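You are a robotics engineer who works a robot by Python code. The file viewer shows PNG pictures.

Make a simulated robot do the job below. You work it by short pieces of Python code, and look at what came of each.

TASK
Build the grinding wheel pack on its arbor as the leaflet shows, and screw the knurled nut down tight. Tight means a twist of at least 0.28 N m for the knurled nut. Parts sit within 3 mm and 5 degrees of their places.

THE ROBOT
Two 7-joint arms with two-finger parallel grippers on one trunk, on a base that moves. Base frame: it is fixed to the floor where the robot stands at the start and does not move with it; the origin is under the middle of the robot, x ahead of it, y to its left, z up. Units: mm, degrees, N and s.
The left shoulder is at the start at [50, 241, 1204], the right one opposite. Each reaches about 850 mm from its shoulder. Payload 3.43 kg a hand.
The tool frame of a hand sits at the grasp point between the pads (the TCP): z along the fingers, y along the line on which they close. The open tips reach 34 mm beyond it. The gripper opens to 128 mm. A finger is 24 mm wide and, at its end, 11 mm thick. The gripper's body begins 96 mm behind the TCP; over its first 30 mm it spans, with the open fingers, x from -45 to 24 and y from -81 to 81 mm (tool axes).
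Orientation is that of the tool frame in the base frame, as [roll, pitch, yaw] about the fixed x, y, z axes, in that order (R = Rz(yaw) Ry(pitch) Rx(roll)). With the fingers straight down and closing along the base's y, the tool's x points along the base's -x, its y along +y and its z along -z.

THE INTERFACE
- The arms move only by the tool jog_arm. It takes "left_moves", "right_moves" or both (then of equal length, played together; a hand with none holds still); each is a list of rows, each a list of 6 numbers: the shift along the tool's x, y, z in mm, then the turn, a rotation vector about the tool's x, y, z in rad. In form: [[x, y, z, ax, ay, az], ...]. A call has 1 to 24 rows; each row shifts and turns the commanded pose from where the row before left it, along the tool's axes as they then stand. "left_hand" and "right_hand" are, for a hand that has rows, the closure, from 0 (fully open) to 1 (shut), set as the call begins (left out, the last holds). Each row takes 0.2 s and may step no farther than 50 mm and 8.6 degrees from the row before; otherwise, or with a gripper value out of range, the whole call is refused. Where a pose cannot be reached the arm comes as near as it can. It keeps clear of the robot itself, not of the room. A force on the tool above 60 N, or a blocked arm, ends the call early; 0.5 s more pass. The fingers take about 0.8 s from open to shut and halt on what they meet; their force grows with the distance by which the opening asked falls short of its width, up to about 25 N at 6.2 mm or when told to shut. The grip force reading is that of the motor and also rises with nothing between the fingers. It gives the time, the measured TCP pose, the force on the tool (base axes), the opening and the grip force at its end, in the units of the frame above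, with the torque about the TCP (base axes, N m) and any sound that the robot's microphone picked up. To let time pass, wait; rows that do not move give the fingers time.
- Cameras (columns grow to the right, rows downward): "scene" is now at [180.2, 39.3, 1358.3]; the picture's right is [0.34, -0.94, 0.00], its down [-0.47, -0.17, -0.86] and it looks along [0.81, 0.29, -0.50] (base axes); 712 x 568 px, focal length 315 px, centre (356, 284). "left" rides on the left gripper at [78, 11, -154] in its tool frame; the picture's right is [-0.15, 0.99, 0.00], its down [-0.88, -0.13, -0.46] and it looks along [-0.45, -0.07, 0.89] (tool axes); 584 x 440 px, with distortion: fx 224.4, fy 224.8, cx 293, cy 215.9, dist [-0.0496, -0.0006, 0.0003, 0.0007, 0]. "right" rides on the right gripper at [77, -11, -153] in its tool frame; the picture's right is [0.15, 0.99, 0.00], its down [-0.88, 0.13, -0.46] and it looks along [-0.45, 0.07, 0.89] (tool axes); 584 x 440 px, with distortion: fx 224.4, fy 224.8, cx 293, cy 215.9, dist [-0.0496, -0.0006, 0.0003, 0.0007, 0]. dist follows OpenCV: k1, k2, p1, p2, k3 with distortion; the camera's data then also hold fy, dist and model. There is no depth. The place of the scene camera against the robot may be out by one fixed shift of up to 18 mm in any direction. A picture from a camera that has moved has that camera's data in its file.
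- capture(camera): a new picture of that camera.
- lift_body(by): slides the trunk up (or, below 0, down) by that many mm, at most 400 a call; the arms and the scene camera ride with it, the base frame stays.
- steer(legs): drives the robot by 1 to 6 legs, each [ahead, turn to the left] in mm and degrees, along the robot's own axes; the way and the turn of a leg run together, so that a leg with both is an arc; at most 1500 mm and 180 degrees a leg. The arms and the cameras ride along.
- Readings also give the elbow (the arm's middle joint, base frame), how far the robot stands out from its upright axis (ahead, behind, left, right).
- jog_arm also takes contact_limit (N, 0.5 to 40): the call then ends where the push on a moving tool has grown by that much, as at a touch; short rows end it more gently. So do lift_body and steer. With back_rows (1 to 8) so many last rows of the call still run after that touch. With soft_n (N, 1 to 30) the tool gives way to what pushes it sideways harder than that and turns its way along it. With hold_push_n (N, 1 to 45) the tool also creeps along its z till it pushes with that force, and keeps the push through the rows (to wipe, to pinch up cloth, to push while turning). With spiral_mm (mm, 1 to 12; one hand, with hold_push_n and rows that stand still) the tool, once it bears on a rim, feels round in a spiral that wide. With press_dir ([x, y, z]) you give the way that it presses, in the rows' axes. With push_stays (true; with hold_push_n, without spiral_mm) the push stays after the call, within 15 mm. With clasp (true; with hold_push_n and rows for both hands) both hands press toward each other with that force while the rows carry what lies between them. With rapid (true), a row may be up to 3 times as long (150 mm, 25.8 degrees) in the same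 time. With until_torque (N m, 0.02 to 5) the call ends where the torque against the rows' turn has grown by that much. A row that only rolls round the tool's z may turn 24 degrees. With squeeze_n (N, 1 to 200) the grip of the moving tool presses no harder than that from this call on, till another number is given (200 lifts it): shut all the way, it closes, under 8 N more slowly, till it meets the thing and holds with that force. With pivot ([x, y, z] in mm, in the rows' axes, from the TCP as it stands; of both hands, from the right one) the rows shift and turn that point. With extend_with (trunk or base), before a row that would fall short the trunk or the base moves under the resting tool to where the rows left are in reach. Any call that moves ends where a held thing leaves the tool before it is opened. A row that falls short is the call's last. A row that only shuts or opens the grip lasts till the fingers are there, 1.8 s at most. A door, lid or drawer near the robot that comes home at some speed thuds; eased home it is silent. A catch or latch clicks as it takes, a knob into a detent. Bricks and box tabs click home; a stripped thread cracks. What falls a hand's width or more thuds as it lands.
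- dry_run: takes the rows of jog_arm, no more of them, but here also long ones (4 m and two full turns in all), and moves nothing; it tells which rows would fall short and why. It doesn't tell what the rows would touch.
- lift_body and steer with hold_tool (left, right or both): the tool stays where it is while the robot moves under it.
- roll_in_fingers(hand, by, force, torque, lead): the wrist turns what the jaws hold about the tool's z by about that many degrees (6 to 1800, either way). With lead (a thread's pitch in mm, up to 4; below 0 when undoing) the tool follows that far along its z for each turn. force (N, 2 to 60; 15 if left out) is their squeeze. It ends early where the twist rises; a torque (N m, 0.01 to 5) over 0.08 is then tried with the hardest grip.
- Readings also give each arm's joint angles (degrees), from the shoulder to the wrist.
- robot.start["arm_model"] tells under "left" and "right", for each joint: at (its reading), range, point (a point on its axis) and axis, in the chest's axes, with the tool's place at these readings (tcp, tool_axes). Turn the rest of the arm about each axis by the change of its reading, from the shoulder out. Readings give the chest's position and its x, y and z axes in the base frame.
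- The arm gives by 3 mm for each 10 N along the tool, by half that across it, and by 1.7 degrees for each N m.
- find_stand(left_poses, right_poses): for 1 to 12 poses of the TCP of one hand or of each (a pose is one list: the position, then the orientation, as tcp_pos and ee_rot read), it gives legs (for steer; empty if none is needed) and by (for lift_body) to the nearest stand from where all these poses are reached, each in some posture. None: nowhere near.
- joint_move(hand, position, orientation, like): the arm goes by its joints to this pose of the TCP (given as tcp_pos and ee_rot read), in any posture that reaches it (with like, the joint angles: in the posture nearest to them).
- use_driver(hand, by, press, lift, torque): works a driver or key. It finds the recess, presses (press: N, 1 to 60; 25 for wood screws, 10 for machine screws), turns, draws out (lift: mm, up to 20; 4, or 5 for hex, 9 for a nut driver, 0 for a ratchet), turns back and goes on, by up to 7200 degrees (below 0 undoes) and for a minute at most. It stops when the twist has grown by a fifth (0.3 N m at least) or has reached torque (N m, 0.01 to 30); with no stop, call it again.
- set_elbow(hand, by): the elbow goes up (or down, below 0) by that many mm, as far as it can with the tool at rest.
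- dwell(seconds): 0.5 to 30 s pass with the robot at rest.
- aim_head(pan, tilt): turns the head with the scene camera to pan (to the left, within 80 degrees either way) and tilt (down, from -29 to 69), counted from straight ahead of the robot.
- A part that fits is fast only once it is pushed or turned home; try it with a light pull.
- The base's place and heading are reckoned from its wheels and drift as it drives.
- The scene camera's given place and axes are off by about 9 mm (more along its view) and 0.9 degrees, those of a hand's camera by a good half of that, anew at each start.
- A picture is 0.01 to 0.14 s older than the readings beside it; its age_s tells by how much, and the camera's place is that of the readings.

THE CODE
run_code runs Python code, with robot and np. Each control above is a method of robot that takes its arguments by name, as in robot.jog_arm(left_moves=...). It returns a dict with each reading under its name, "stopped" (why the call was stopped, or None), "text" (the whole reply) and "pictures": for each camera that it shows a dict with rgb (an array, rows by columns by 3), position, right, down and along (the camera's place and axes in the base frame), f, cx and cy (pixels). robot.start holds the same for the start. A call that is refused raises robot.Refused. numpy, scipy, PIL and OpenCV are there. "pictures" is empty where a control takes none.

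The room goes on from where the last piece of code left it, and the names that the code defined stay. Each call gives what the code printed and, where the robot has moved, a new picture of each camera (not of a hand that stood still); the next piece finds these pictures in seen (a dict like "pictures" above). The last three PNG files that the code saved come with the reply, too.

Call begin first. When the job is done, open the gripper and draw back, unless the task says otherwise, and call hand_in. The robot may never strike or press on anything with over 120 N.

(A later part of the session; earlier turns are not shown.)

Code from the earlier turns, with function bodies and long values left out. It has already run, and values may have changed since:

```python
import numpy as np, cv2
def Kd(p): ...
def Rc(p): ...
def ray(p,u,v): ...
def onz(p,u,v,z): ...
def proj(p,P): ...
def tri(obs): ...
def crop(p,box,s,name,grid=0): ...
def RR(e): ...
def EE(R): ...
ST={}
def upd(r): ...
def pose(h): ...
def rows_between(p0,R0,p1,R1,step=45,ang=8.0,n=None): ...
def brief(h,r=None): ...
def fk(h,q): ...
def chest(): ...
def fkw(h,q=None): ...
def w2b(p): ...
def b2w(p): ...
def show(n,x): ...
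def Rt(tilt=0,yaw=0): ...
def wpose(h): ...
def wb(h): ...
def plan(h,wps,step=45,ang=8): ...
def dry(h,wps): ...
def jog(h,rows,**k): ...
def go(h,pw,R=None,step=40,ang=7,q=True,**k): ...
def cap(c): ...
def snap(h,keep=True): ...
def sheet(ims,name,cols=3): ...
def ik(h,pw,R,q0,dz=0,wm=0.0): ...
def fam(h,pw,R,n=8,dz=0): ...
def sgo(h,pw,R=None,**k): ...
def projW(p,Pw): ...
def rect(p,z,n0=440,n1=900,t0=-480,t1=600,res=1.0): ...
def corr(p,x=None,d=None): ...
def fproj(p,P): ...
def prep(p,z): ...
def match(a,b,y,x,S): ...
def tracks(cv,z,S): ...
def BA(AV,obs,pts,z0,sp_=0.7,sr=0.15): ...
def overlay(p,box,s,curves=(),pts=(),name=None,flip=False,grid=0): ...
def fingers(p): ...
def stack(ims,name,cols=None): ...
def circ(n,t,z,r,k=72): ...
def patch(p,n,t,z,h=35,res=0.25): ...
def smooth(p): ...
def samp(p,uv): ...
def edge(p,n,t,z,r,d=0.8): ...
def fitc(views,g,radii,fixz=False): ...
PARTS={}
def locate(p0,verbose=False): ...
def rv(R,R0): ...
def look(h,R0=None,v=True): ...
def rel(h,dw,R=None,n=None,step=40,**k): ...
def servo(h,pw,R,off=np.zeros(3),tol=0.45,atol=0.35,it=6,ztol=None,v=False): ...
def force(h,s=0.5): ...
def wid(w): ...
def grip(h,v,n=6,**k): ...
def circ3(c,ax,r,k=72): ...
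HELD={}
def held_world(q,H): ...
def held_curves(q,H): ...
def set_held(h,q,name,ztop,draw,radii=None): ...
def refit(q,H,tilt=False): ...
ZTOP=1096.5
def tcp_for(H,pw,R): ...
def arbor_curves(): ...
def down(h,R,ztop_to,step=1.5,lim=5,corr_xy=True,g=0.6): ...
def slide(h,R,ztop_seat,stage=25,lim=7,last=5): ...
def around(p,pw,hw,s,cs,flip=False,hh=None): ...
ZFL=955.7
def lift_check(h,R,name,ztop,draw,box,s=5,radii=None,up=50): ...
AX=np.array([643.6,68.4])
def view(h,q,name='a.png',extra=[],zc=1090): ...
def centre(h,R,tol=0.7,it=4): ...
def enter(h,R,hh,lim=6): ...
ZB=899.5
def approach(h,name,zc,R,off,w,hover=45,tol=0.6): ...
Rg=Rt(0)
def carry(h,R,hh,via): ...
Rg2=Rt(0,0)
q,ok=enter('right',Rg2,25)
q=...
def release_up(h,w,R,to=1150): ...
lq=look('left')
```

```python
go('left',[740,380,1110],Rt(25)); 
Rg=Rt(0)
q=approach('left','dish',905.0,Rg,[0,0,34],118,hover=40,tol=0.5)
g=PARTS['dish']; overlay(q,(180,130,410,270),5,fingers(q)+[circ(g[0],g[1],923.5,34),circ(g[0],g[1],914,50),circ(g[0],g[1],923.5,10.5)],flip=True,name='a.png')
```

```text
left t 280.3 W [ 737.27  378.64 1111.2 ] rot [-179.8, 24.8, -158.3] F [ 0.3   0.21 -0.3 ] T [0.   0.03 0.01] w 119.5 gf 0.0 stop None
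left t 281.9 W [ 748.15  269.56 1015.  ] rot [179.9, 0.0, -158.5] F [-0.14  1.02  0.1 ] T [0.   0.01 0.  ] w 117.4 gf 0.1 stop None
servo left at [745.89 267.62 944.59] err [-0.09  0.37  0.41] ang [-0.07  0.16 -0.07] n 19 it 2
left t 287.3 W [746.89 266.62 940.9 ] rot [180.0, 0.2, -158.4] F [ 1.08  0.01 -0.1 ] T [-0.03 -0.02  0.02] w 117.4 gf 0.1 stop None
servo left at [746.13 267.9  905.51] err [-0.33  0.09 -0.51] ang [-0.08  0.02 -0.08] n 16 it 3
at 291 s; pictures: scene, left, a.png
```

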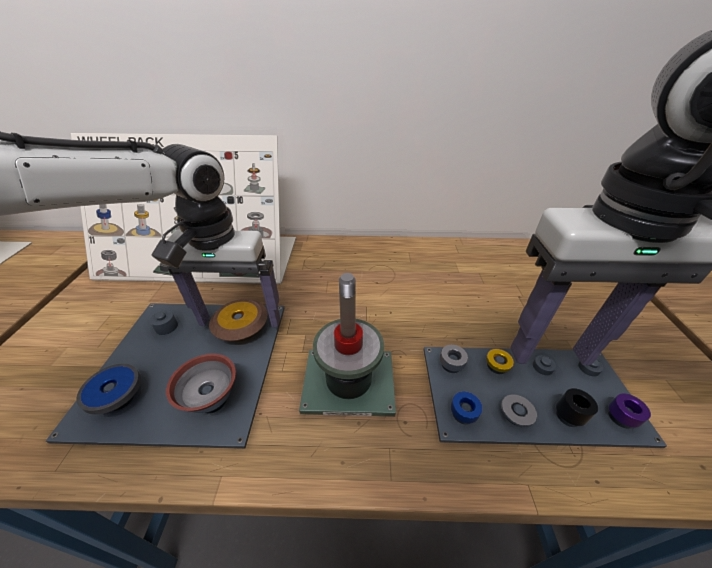

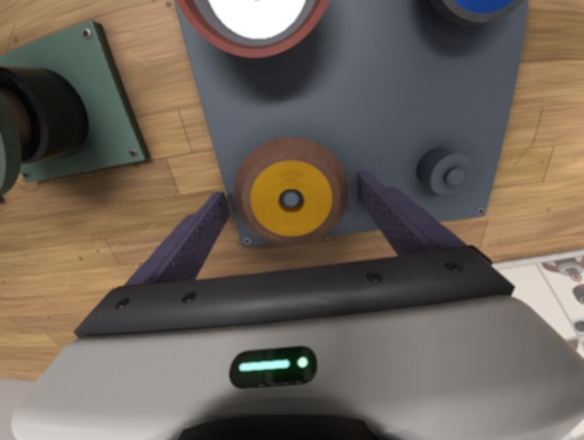

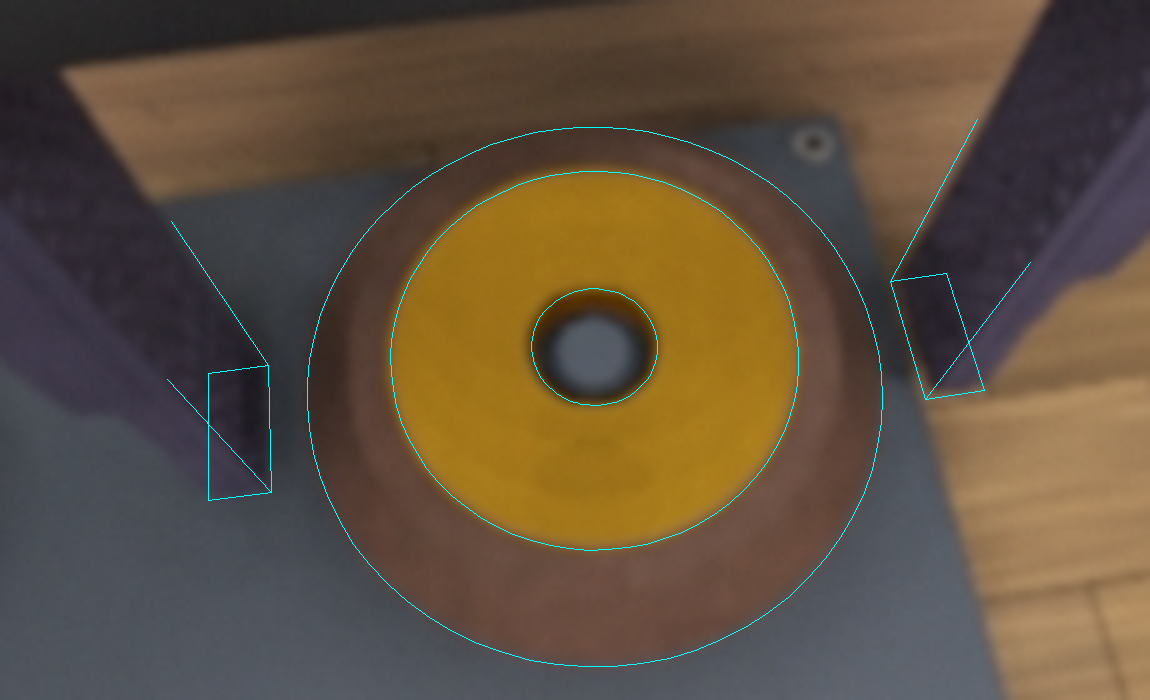

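```python
q=lift_check('left',Rg,'dish',923.2,[(0,34),(0,10.5),(9,50)],(210,125,380,255),up=20)
upd(robot.dwell(seconds=2)); q=look('left',Rg); print(refit(q,HELD['left'],True))
sq=locate(snap('scene',False)); c,ax=held_world(q,HELD['left']); around(sq,c,45,8,held_curves(q,HELD['left']),hh=32).save('b.png')
```

```text
left t 292.6 W [746.1  267.36 939.  ] rot [179.9, 0.2, -158.4] F [-0.48 -0.67  0.1 ] T [0.03 0.04 0.  ] w 99.3 gf 25.1 stop None
[-0.07 -0.19  0.2 ]
  look left n 17 true [746.11 267.74 939.52] read [746.1  267.36 939.  ] ('rot', array([ 0.14, -0.02,  0.08]), array([ 0.1, -0.2,  0.1]))
fit on pedestal [746.25 267.76 923.74  34.13  10.56] was [745.81 267.99 922.92  34.06  10.11]
top in tool [-0.14 -0.02 16.32]
left t 295.5 W [746.12 267.67 953.2 ] rot [179.9, 0.1, -158.4] F [ 0.39 -0.37 -1.8 ] T [ 0.03 -0.02  0.02] w 99.3 gf 25.3 stop None
left t 296.6 W [746.09 270.05 973.8 ] rot [179.9, 0.2, -158.4] F [ 0.54  0.   -1.5 ] T [ 0.01 -0.04 -0.04] w 99.3 gf 25.1 stop None
  look left n 23 true [745.92 269.71 973.1 ] read [746.09 270.05 973.8 ] ('rot', array([ 0.1 , -0.07,  0.09]), array([ 0.1, -0.2,  0.1]))
slip [0.06 0.03] [ 0.06  0.03 -0.16]
  look left n 24 true [746.06 269.56 973.27] read [746.25 270.2  974.  ] ('rot', array([ 0.11, -0.08,  0.09]), array([ 0.1, -0.2,  0.1]))
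[ 0.05  0.03 -0.22]
at 300 s; pictures: scene, left, a.png, b.png
```

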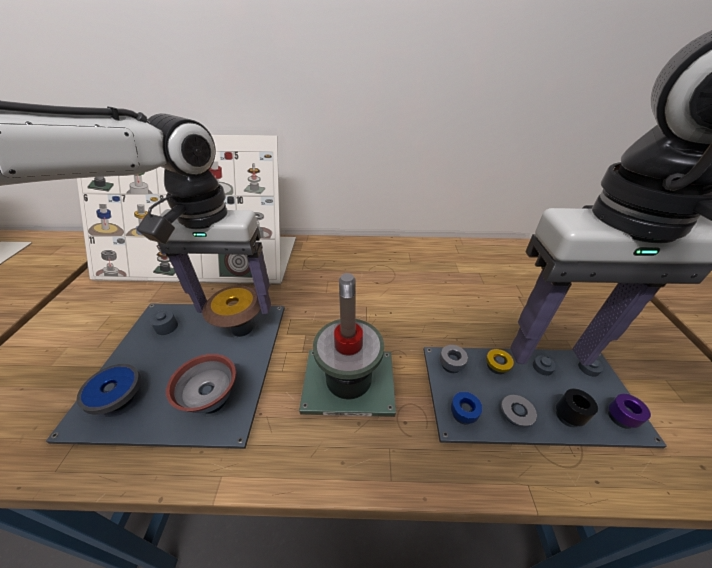

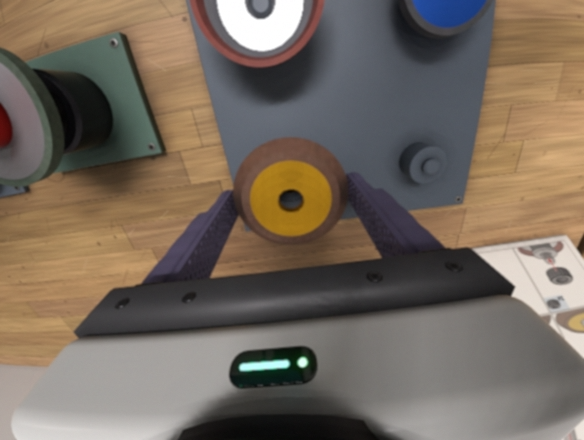

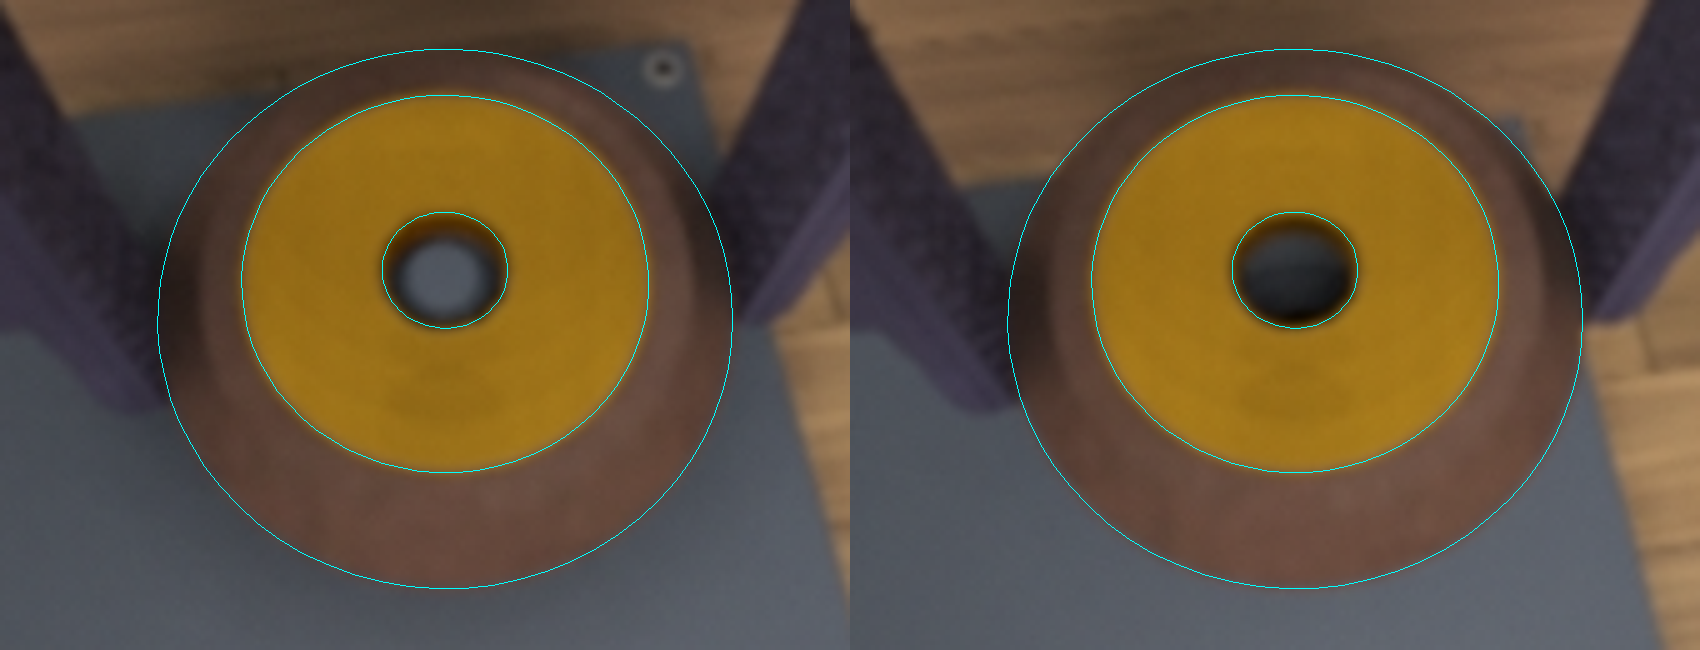

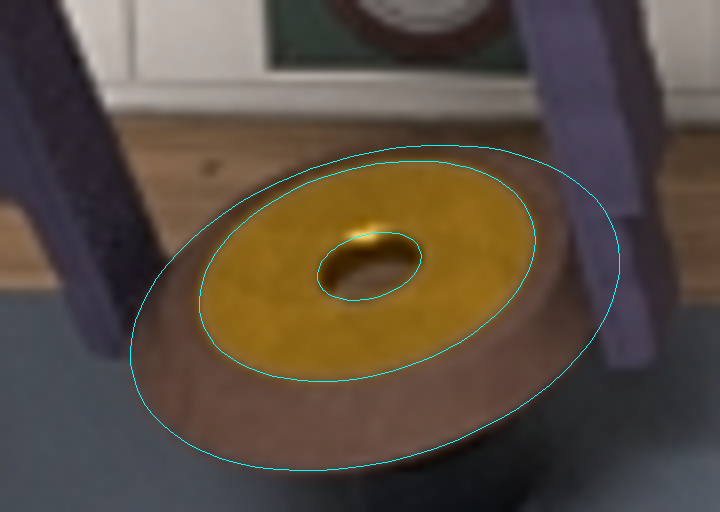

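```python
go('right',[591,-215,1075],Rt(0))
Rg2=Rt(0,0)
q=carry('left',Rg2,10,[690,270]); view('left',q)
```

```text
right t 301.0 W [ 593.87 -212.97 1075.3 ] rot [-179.9, -0.1, -158.7] F [ 0.09 -0.04  0.6 ] T [-0.01 -0.01 -0.01] w 62.1 gf 0.0 stop None
every row is in reach
left t 302.8 W [ 688.92  265.7  1160.3 ] rot [179.9, 0.1, -158.4] F [ 0.34 -0.78 -1.2 ] T [0.01 0.02 0.01] w 99.3 gf 25.0 stop None
left t 304.9 W [ 644.85   70.89 1155.5 ] rot [-179.8, -0.4, -159.0] F [-0.3  -0.21 -1.3 ] T [0.01 0.04 0.  ] w 99.3 gf 25.1 stop None
[124.4, 6.0, -107.7, 68.8, 126.9, -91.3, 56.1]
servo left at [ 643.62   67.81 1110.87] err [-0.02  0.59  0.63] ang [ 0.2   0.1  -0.08] n 48 it 2
slip [-0.03 -0.01 -0.24]
at 309 s; pictures: scene, right, left, a.png
```

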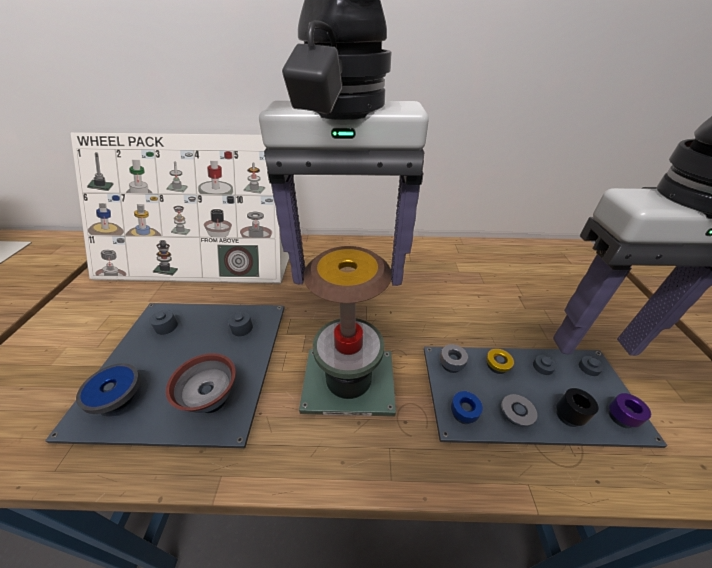

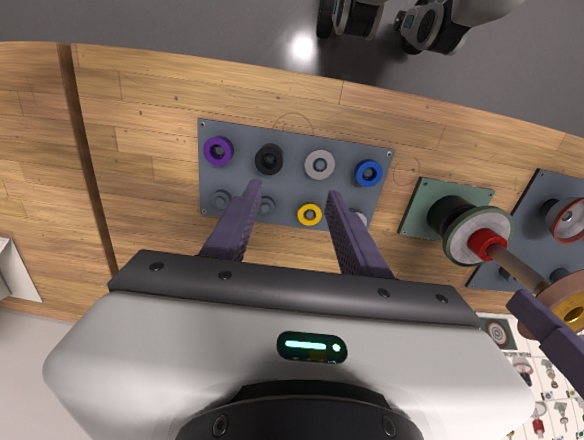

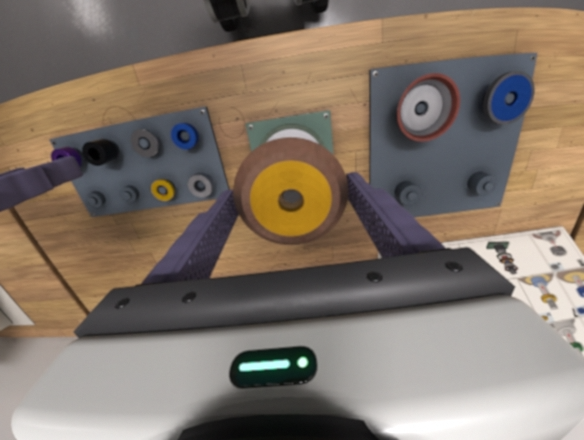

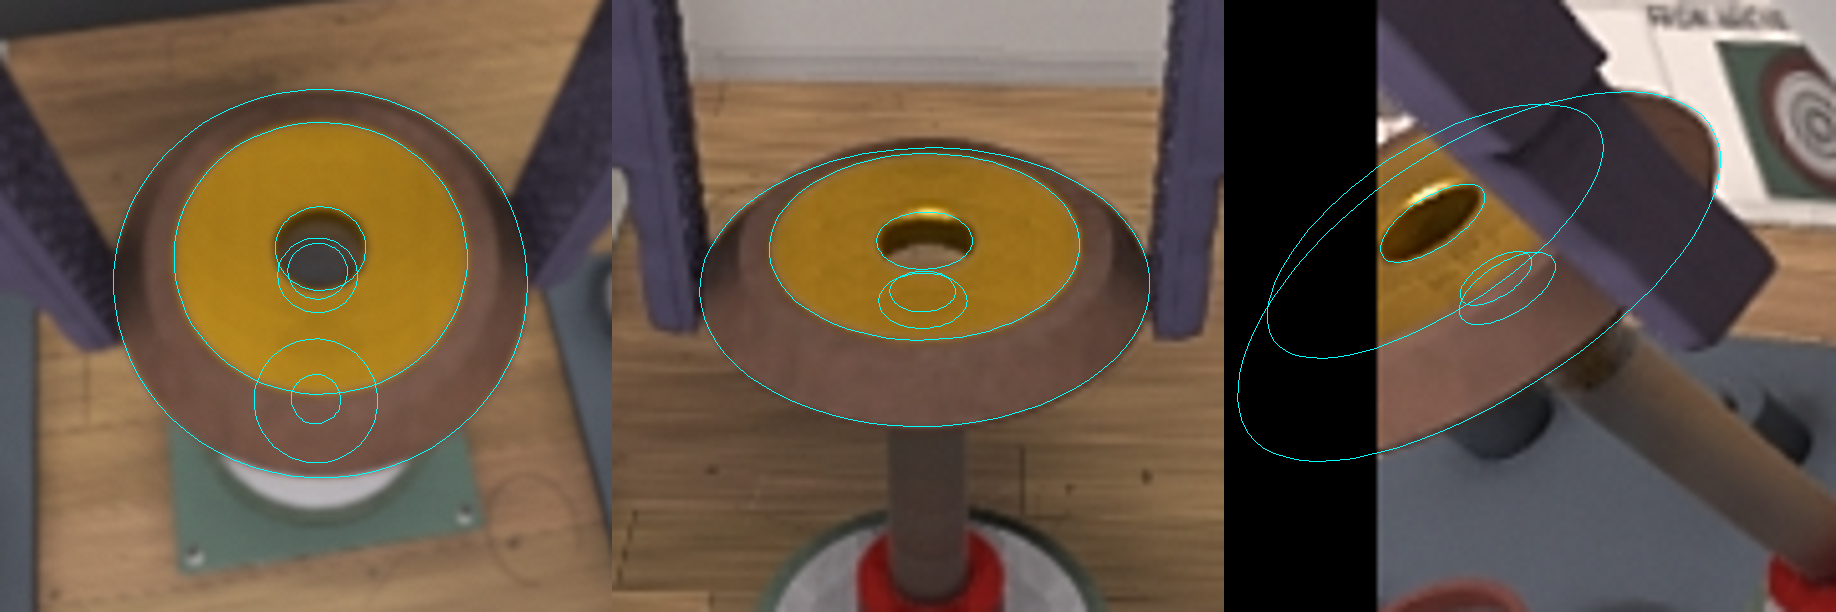

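```python
q,ok=enter('left',Rg2,10,lim=5)
if ok: q=slide('left',Rg2,ZFL+55)
view('left',q,zc=1010)
```

```text
centre [ 643.68   67.82 1110.94] [-0.08  0.58] F [ 0.3   0.21 -1.7 ]
top at [ 643.7    68.7  1092.55] off [0.1 0.3] tilt [-0.1   0.34] F [ 0.86 -0.55 -2.7 ] w 99.3 slip [-0.02 -0.04 -0.71] n 46 stop None
top [ 643.82   68.7  1066.85] rem 56.1 tilt [-0.07  0.35] F [ 0.21 -0.3  -2.3 ] w 99.3 slip [-0.21 -0.02 -0.64] n 40 stop None
top [ 643.95   69.07 1042.7 ] rem 32.0 tilt [-0.1   0.37] F [ 1.47  0.17 -1.5 ] w 99.3 slip [-0.09 -0.03 -0.77] n 37 stop None
top [ 644.16   68.66 1016.97] rem 6.3 tilt [-0.11  0.4 ] F [-0.09  0.04 -1.7 ] w 99.3 slip [-0.15 -0.03 -0.47] n 30 stop None
top [ 643.54   68.48 1010.36] rem -0.3 tilt [-0.17  0.16] F [ 1.84  0.57 -1.6 ] w 99.3 slip [-0.1   0.01 -0.25] n 26 stop stopped in row 11 (left hand): the force on the tool changed
at 330 s; pictures: scene, left, a.png
```

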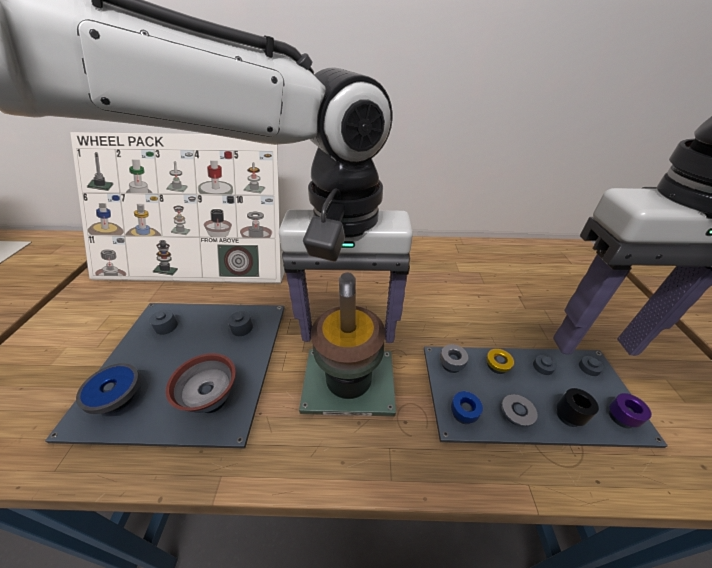

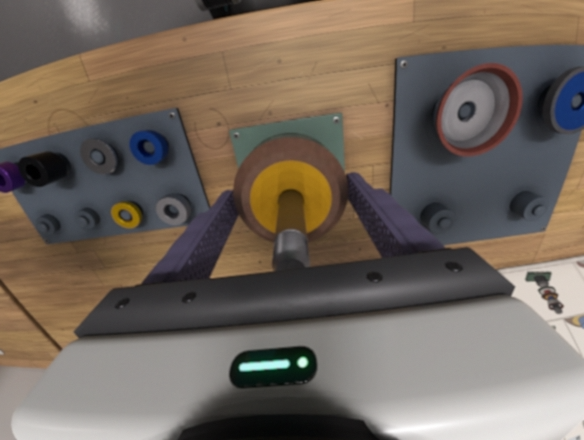

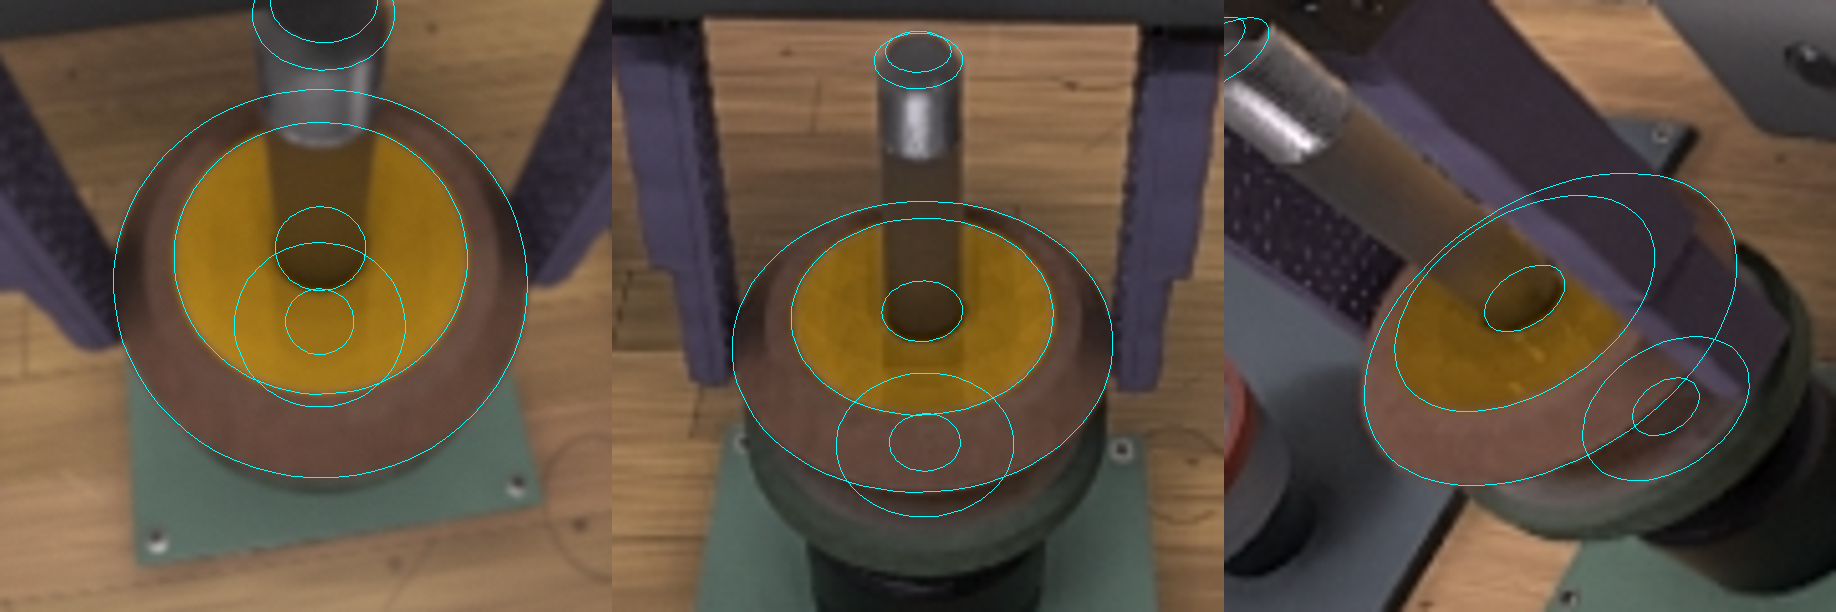

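```python
release_up('left',122,Rg2,1160)
go('left',[620,340,1150],Rt(0)); go('left',[610,340,1100],Rt(0))
Rg=Rt(0)
q=approach('right','blu',ZB+2.5,Rg,[0,0,34],56)
c=b2w(q['tcp']); assert np.abs(c[:2]-PARTS['blu'][:2]).max()<1.2 and abs(c[2]-34-ZB-2.5)<1.5
q=lift_check('right',Rg,'blu',ZB+15,[(0,20),(0,10.5),(15,20)],(240,150,360,250),6)
```

```text
left t 331.9 W [ 641.93   68.39 1026.6 ] rot [-180.0, 0.3, -158.4] F [-0.06  0.13  0.6 ] T [-0.01 -0.01 -0.02] w 121.4 gf 0.1 stop None
left t 334.6 W [ 640.94   66.95 1157.3 ] rot [-179.9, 0.3, -158.4] F [-0.74 -0.78  0.  ] T [-0.02  0.01  0.04] w 121.4 gf 0.0 stop None
left t 336.5 W [ 616.01  340.1  1154.5 ] rot [-179.9, 0.1, -158.4] F [-0.19  0.07  0.3 ] T [ 0.02 -0.03 -0.01] w 121.4 gf 0.1 stop None
left t 337.5 W [ 610.69  340.79 1099.9 ] rot [179.8, -0.2, -158.4] F [-0.1   0.58 -0.5 ] T [-0.01 -0.02  0.  ] w 121.4 gf 0.0 stop None
right t 338.8 W [ 592.07  -99.95 1017.7 ] rot [-179.6, -0.1, -158.6] F [ 0.17  0.15 -0.3 ] T [0.03 0.02 0.02] w 56.0 gf 0.0 stop None
servo right at [592.11 -99.49 946.7 ] err [-0.75  0.45  0.3 ] ang [ 0.18 -0.14  0.07] n 25 it 2
right t 344.4 W [590.95 -98.97 940.3 ] rot [-179.8, -0.1, -158.6] F [ 0.47 -0.18 -0.5 ] T [ 0.03 -0.    0.  ] w 56.0 gf 0.1 stop None
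servo right at [591.06 -99.45 902.13] err [ 0.3   0.41 -0.13] ang [ 0.2  -0.13  0.07] n 18 it 3
right t 349.9 W [590.49 -99.86 935.6 ] rot [-179.8, -0.1, -158.6] F [ 0.71 -0.39  0.8 ] T [ 0.02 -0.03 -0.03] w 38.7 gf 24.8 stop None
[-0.34  0.24  0.4 ]
  look right n 18 true [591.16 -99.36 936.06] read [590.49 -99.86 935.6 ] ('rot', array([-0.2 ,  0.14, -0.08]), array([-0.2,  0.1, -0.1]))
fit on pedestal [591.23 -99.52 915.63  19.67  10.73] was [591.37 -99.04 914.26  19.68  10.67]
top in tool [-0.13 -0.09 21.56]
right t 352.7 W [591.1  -99.67 950.3 ] rot [-179.8, -0.1, -158.6] F [-0.13  0.48 -0.6 ] T [ 0.02  0.05 -0.02] w 38.7 gf 25.0 stop None
right t 353.9 W [591.53 -99.41 998.3 ] rot [-179.8, -0.1, -158.6] F [-0.01  1.08  0.1 ] T [0.01 0.01 0.  ] w 38.7 gf 24.8 stop None
  look right n 27 true [591.77 -98.71 998.38] read [591.53 -99.41 998.3 ] ('rot', array([-0.18,  0.13, -0.07]), array([-0.2,  0.1, -0.1]))
slip [0.02 0.12] [ 0.03  0.13 -0.92]
at 354 s; pictures: scene, right, left, a.png
```

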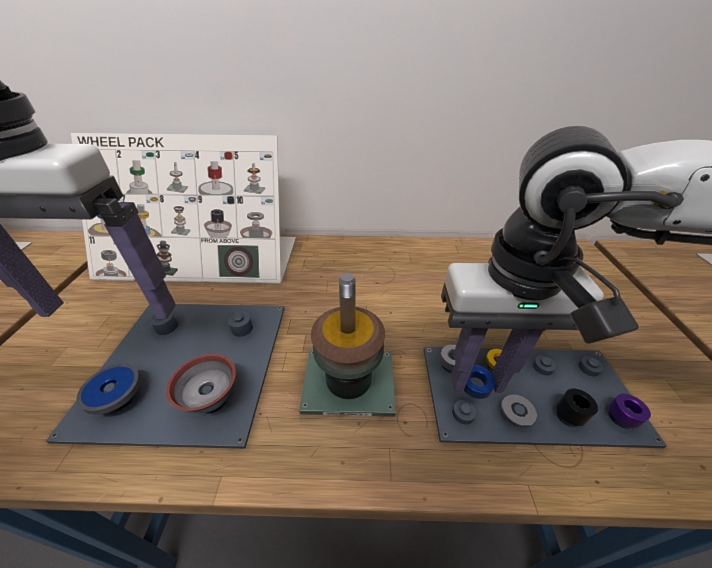

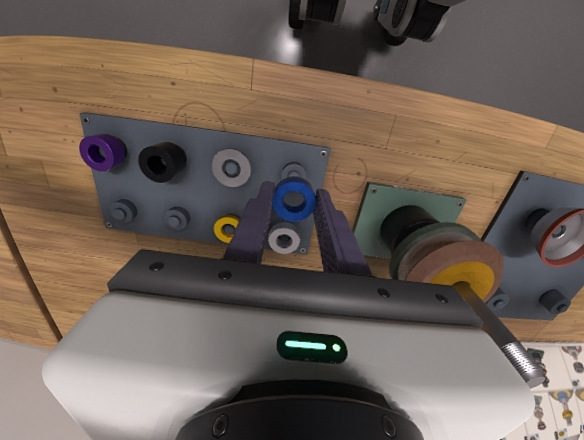

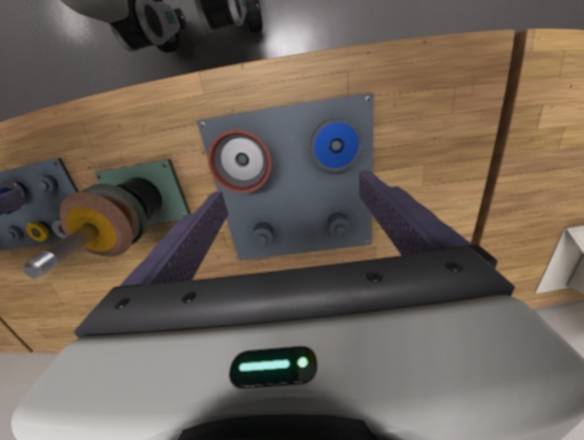

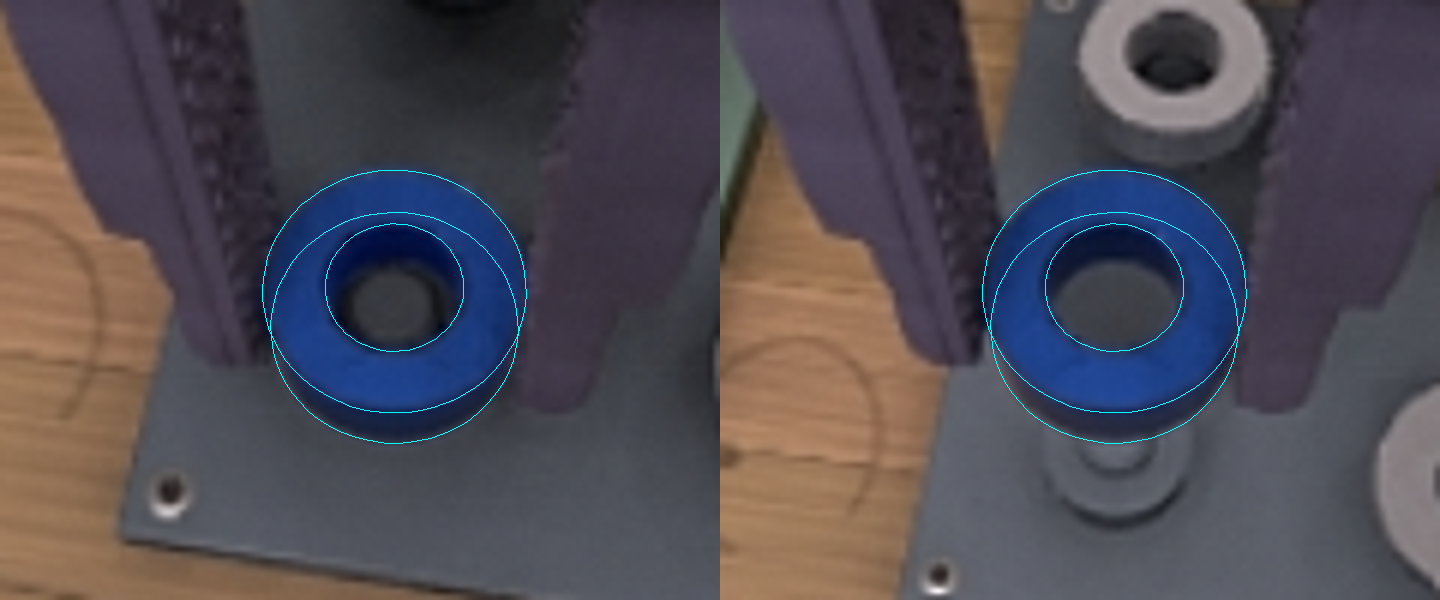

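```python
q=carry('right',Rg2,15,[600,-105])
q,ok=enter('right',Rg2,15)
if ok: q=slide('right',Rg2,ZFL+70)
view('right',q,zc=1030)
```

```text
every row is in reach
right t 356.2 W [ 598.04 -103.05 1167.3 ] rot [179.7, -0.1, -158.3] F [ 0.52  0.23 -0.2 ] T [0.01 0.02 0.01] w 38.7 gf 25.7 stop None
right t 358.0 W [ 643.13   65.98 1171.5 ] rot [180.0, 0.1, -158.2] F [-0.48 -0.67 -0.1 ] T [-0.01  0.03  0.01] w 38.7 gf 25.3 stop None
[114.9, 4.7, -89.2, 65.4, -68.4, 102.5, -115.7]
servo right at [ 643.79   67.93 1116.41] err [-0.19  0.47  0.09] ang [-0.04  0.07  0.25] n 60 it 2
slip [-0.14 -0.08 -1.92]
  centre [ 643.82   67.87 1116.3 ] [-0.22  0.53] F [ 0.13 -0.48 -1.2 ]
top at [ 643.99   68.11 1097.14] off [ 0.39 -0.29] tilt [-0.15 -0.43] F [ 0.92  4.26 -0.1 ] w 38.7 slip [-0.04 -0.   -1.01] n 55 stop None
top [ 643.94   68.25 1071.67] rem 46.0 tilt [-0.06 -0.38] F [-2.24  1.96  0.3 ] w 38.7 slip [ 0.53 -0.2  -0.19] n 50 stop None
top [ 643.95   68.18 1046.77] rem 21.1 tilt [-0.13 -0.35] F [-1.93  2.48  0.4 ] w 38.7 slip [-0.27 -0.15 -4.24] n 46 stop None
top [ 644.26   68.61 1030.39] rem 4.7 tilt [-0.01 -0.22] F [-2.69 -0.55  0.5 ] w 38.7 slip [-0.35 -0.21 -2.33] n 45 stop None
top [ 644.26   68.38 1025.52] rem -0.2 tilt [-0.04 -0.36] F [-2.42  0.95  0.5 ] w 38.7 slip [-0.31 -0.23 -1.83] n 45 stop stopped in row 10 (right hand): the force on the tool change
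at 382 s; pictures: scene, right, a.png
```

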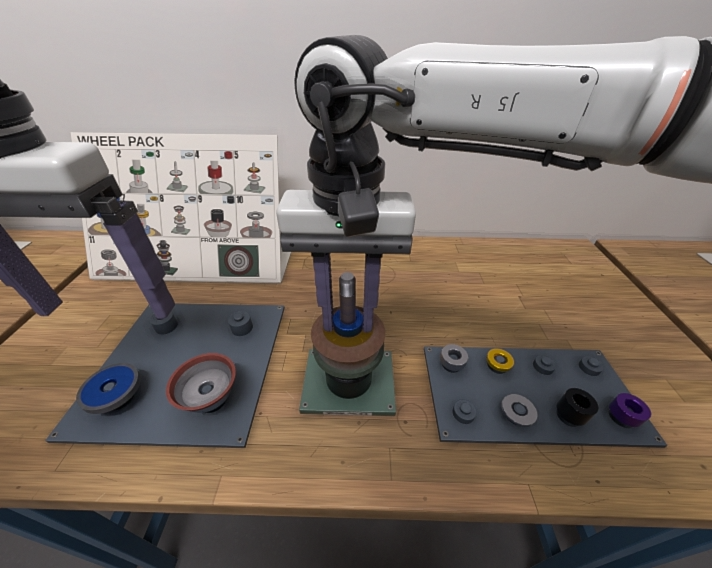

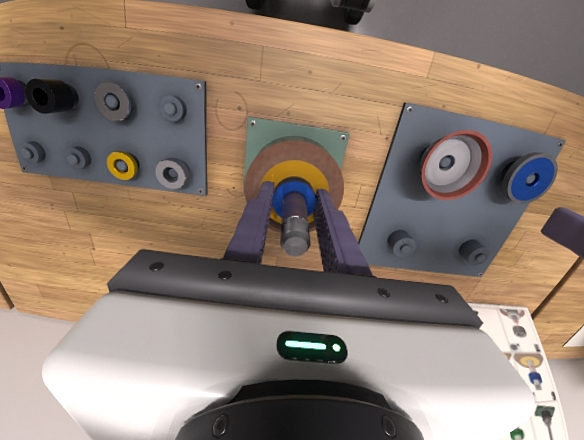

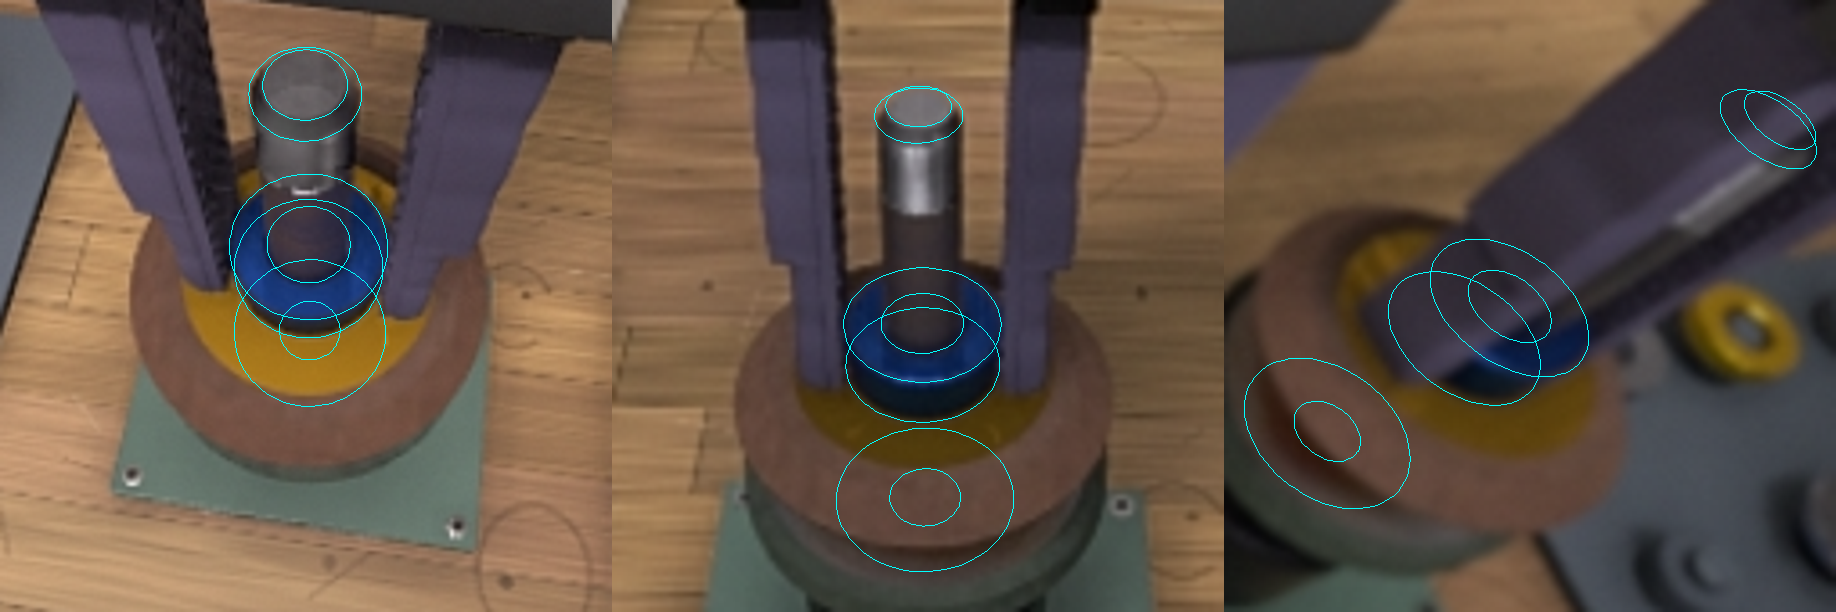

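```python
release_up('right',60,Rg2,1160)
go('right',[670,-174,1150],Rt(0))
q=approach('right','yel',ZB+1.0,Rg,[0,0,34],56)
c=b2w(q['tcp']); assert np.abs(c[:2]-PARTS['yel'][:2]).max()<1.2 and abs(c[2]-34-ZB-1.0)<1.0
q=lift_check('right',Rg,'yel',ZB+8,[(0,20),(0,10.5),(8,20)],(240,150,360,250),6)
```

```text
right t 383.7 W [ 645.07   67.9  1047.5 ] rot [-179.6, 0.1, -158.7] F [-0.52  0.31  0.2 ] T [-0.01 -0.02  0.02] w 60.1 gf 0.1 stop None
right t 386.1 W [ 640.89   69.02 1158.5 ] rot [-179.7, -0.1, -158.7] F [-0.48 -0.67 -0.5 ] T [ 0.01 -0.01  0.03] w 60.1 gf 0.0 stop None
right t 388.0 W [ 672.15 -175.24 1150.4 ] rot [179.8, 0.1, -158.7] F [ 0.34 -0.24 -0.4 ] T [-0.06 -0.01  0.  ] w 60.1 gf 0.2 stop None
right t 389.2 W [ 677.06 -174.49 1015.  ] rot [179.9, 0.0, -158.7] F [ 0.28 -0.11  0.1 ] T [ 0.01 -0.   -0.02] w 56.3 gf 0.1 stop None
servo right at [ 674.99 -173.95  945.78] err [ 0.21 -0.31 -0.28] ang [-0.16  0.    0.11] n 27 it 2
right t 394.6 W [ 672.05 -174.66  936.5 ] rot [179.9, 0.0, -158.7] F [ 1.   0.9 -0.1] T [0.   0.   0.01] w 56.3 gf 0.1 stop None
servo right at [ 675.14 -174.54  901.21] err [ 0.06  0.28 -0.71] ang [-0.17 -0.02  0.1 ] n 17 it 2
right t 398.9 W [ 675.22 -174.51  935.5 ] rot [179.9, 0.1, -158.3] F [ 0.03  0.63 -0.4 ] T [0.   0.   0.01] w 39.0 gf 24.8 stop None
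[-0.24 -0.87  0.8 ]
  look right n 17 true [ 675.26 -174.77  935.12] read [ 675.22 -174.51  935.6 ] ('rot', array([0.17, 0.06, 0.27]), array([ 0.1, -0.1,  0.2]))
fit on pedestal [ 675.24 -174.83  908.48   19.82   10.77] was [ 675.2  -174.26  906.99   19.93   10.46]
top in tool [-0.01 -0.15 27.62]
right t 401.7 W [ 675.24 -174.74  949.4 ] rot [179.9, 0.1, -158.2] F [-0.43 -0.26 -0.3 ] T [ 0.04 -0.01  0.01] w 39.0 gf 24.7 stop None
right t 402.8 W [ 673.01 -174.4  1000.4 ] rot [179.9, 0.1, -158.4] F [0.11 0.28 0.1 ] T [ 0.    0.01 -0.03] w 39.0 gf 24.8 stop None
  look right n 32 true [ 674.07 -173.59  999.33] read [ 673.01 -174.4  1000.4 ] ('rot', array([0.17, 0.06, 0.27]), array([ 0.1, -0.1,  0.1]))
slip [-0.04 -0.  ] [-0.06 -0.01  0.67]
at 403 s; pictures: scene, right, a.png
```

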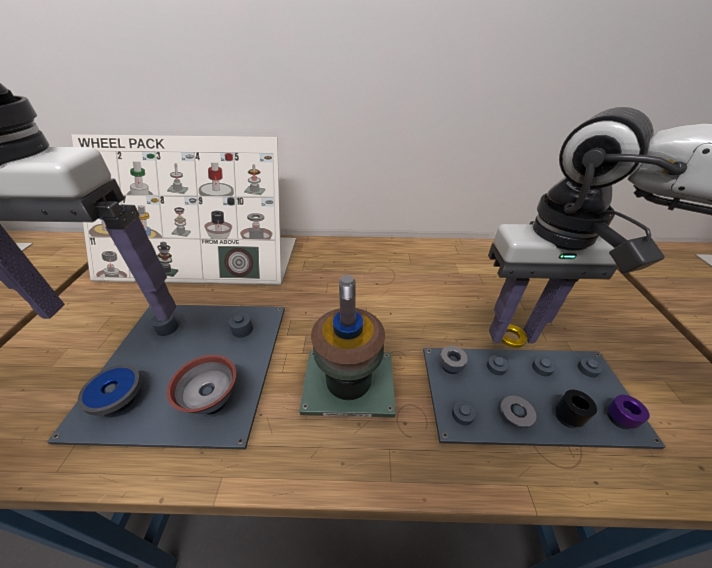

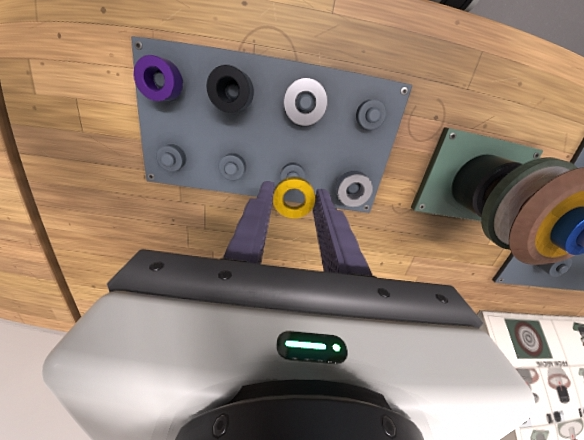

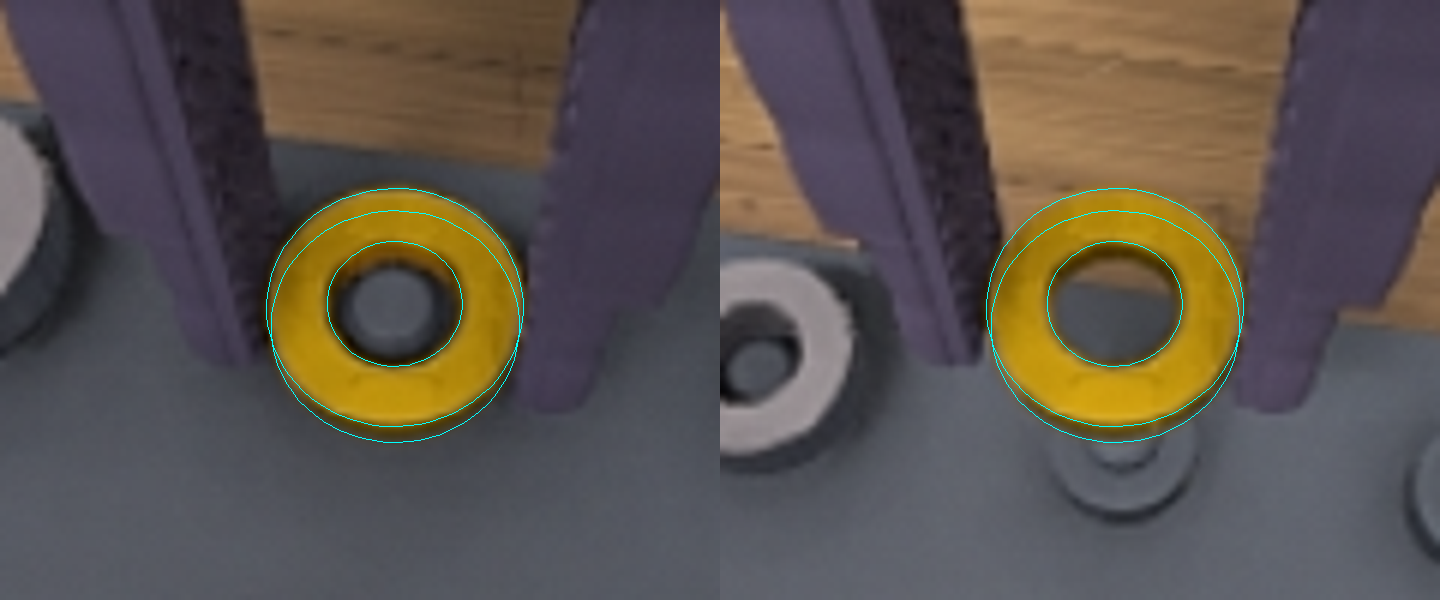

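```python
q=carry('right',Rg2,8,[665,-150])
q,ok=enter('right',Rg2,8,lim=5)
if ok: q=slide('right',Rg2,ZFL+78)
view('right',q,zc=1035)
```

```text
every row is in reach
right t 405.2 W [ 665.67 -152.37 1167.  ] rot [179.8, -0.1, -158.2] F [-0.43  1.35 -0.2 ] T [ 0.04 -0.01  0.  ] w 39.0 gf 25.1 stop None
right t 407.4 W [ 642.82   73.09 1167.9 ] rot [-179.7, 0.0, -158.8] F [ 0.48 -0.41  0.8 ] T [ 0.01 -0.01  0.  ] w 39.0 gf 25.2 stop None
[115.3, 3.5, -90.5, 64.1, -67.6, 102.0, -115.6]
servo right at [ 643.55   68.27 1109.97] err [ 0.05  0.13 -0.47] ang [-0.08 -0.07 -0.17] n 60 it 5
slip [-0.12  0.08  0.81]
  centre [ 643.56   68.27 1109.91] [0.04 0.13] F [-0.28  0.11 -0.3 ]
top at [ 643.4    68.58 1089.45] off [-0.2   0.18] tilt [-0.01  0.09] F [-0.15  0.17  0.  ] w 39.0 slip [-0.01  0.07 -2.12] n 60 stop None
top [ 643.95   68.18 1064.33] rem 30.6 tilt [0.   0.09] F [ 0.2   0.78 -0.1 ] w 39.0 slip [-0.67 -0.1   3.82] n 52 stop None
top [ 643.48   68.39 1039.53] rem 5.8 tilt [-0.14  0.03] F [2.82 1.15 1.3 ] w 39.0 slip [-0.04 -0.01 -5.93] n 45 stop None
top [ 643.62   68.52 1033.59] rem -0.1 tilt [0.  0.1] F [-0.13 -0.59 -0.5 ] w 39.0 slip [-0.24 -0.06 -1.39] n 45 stop stopped in row 12 (right hand): the force on the tool change
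at 432 s; pictures: scene, right, a.png
```

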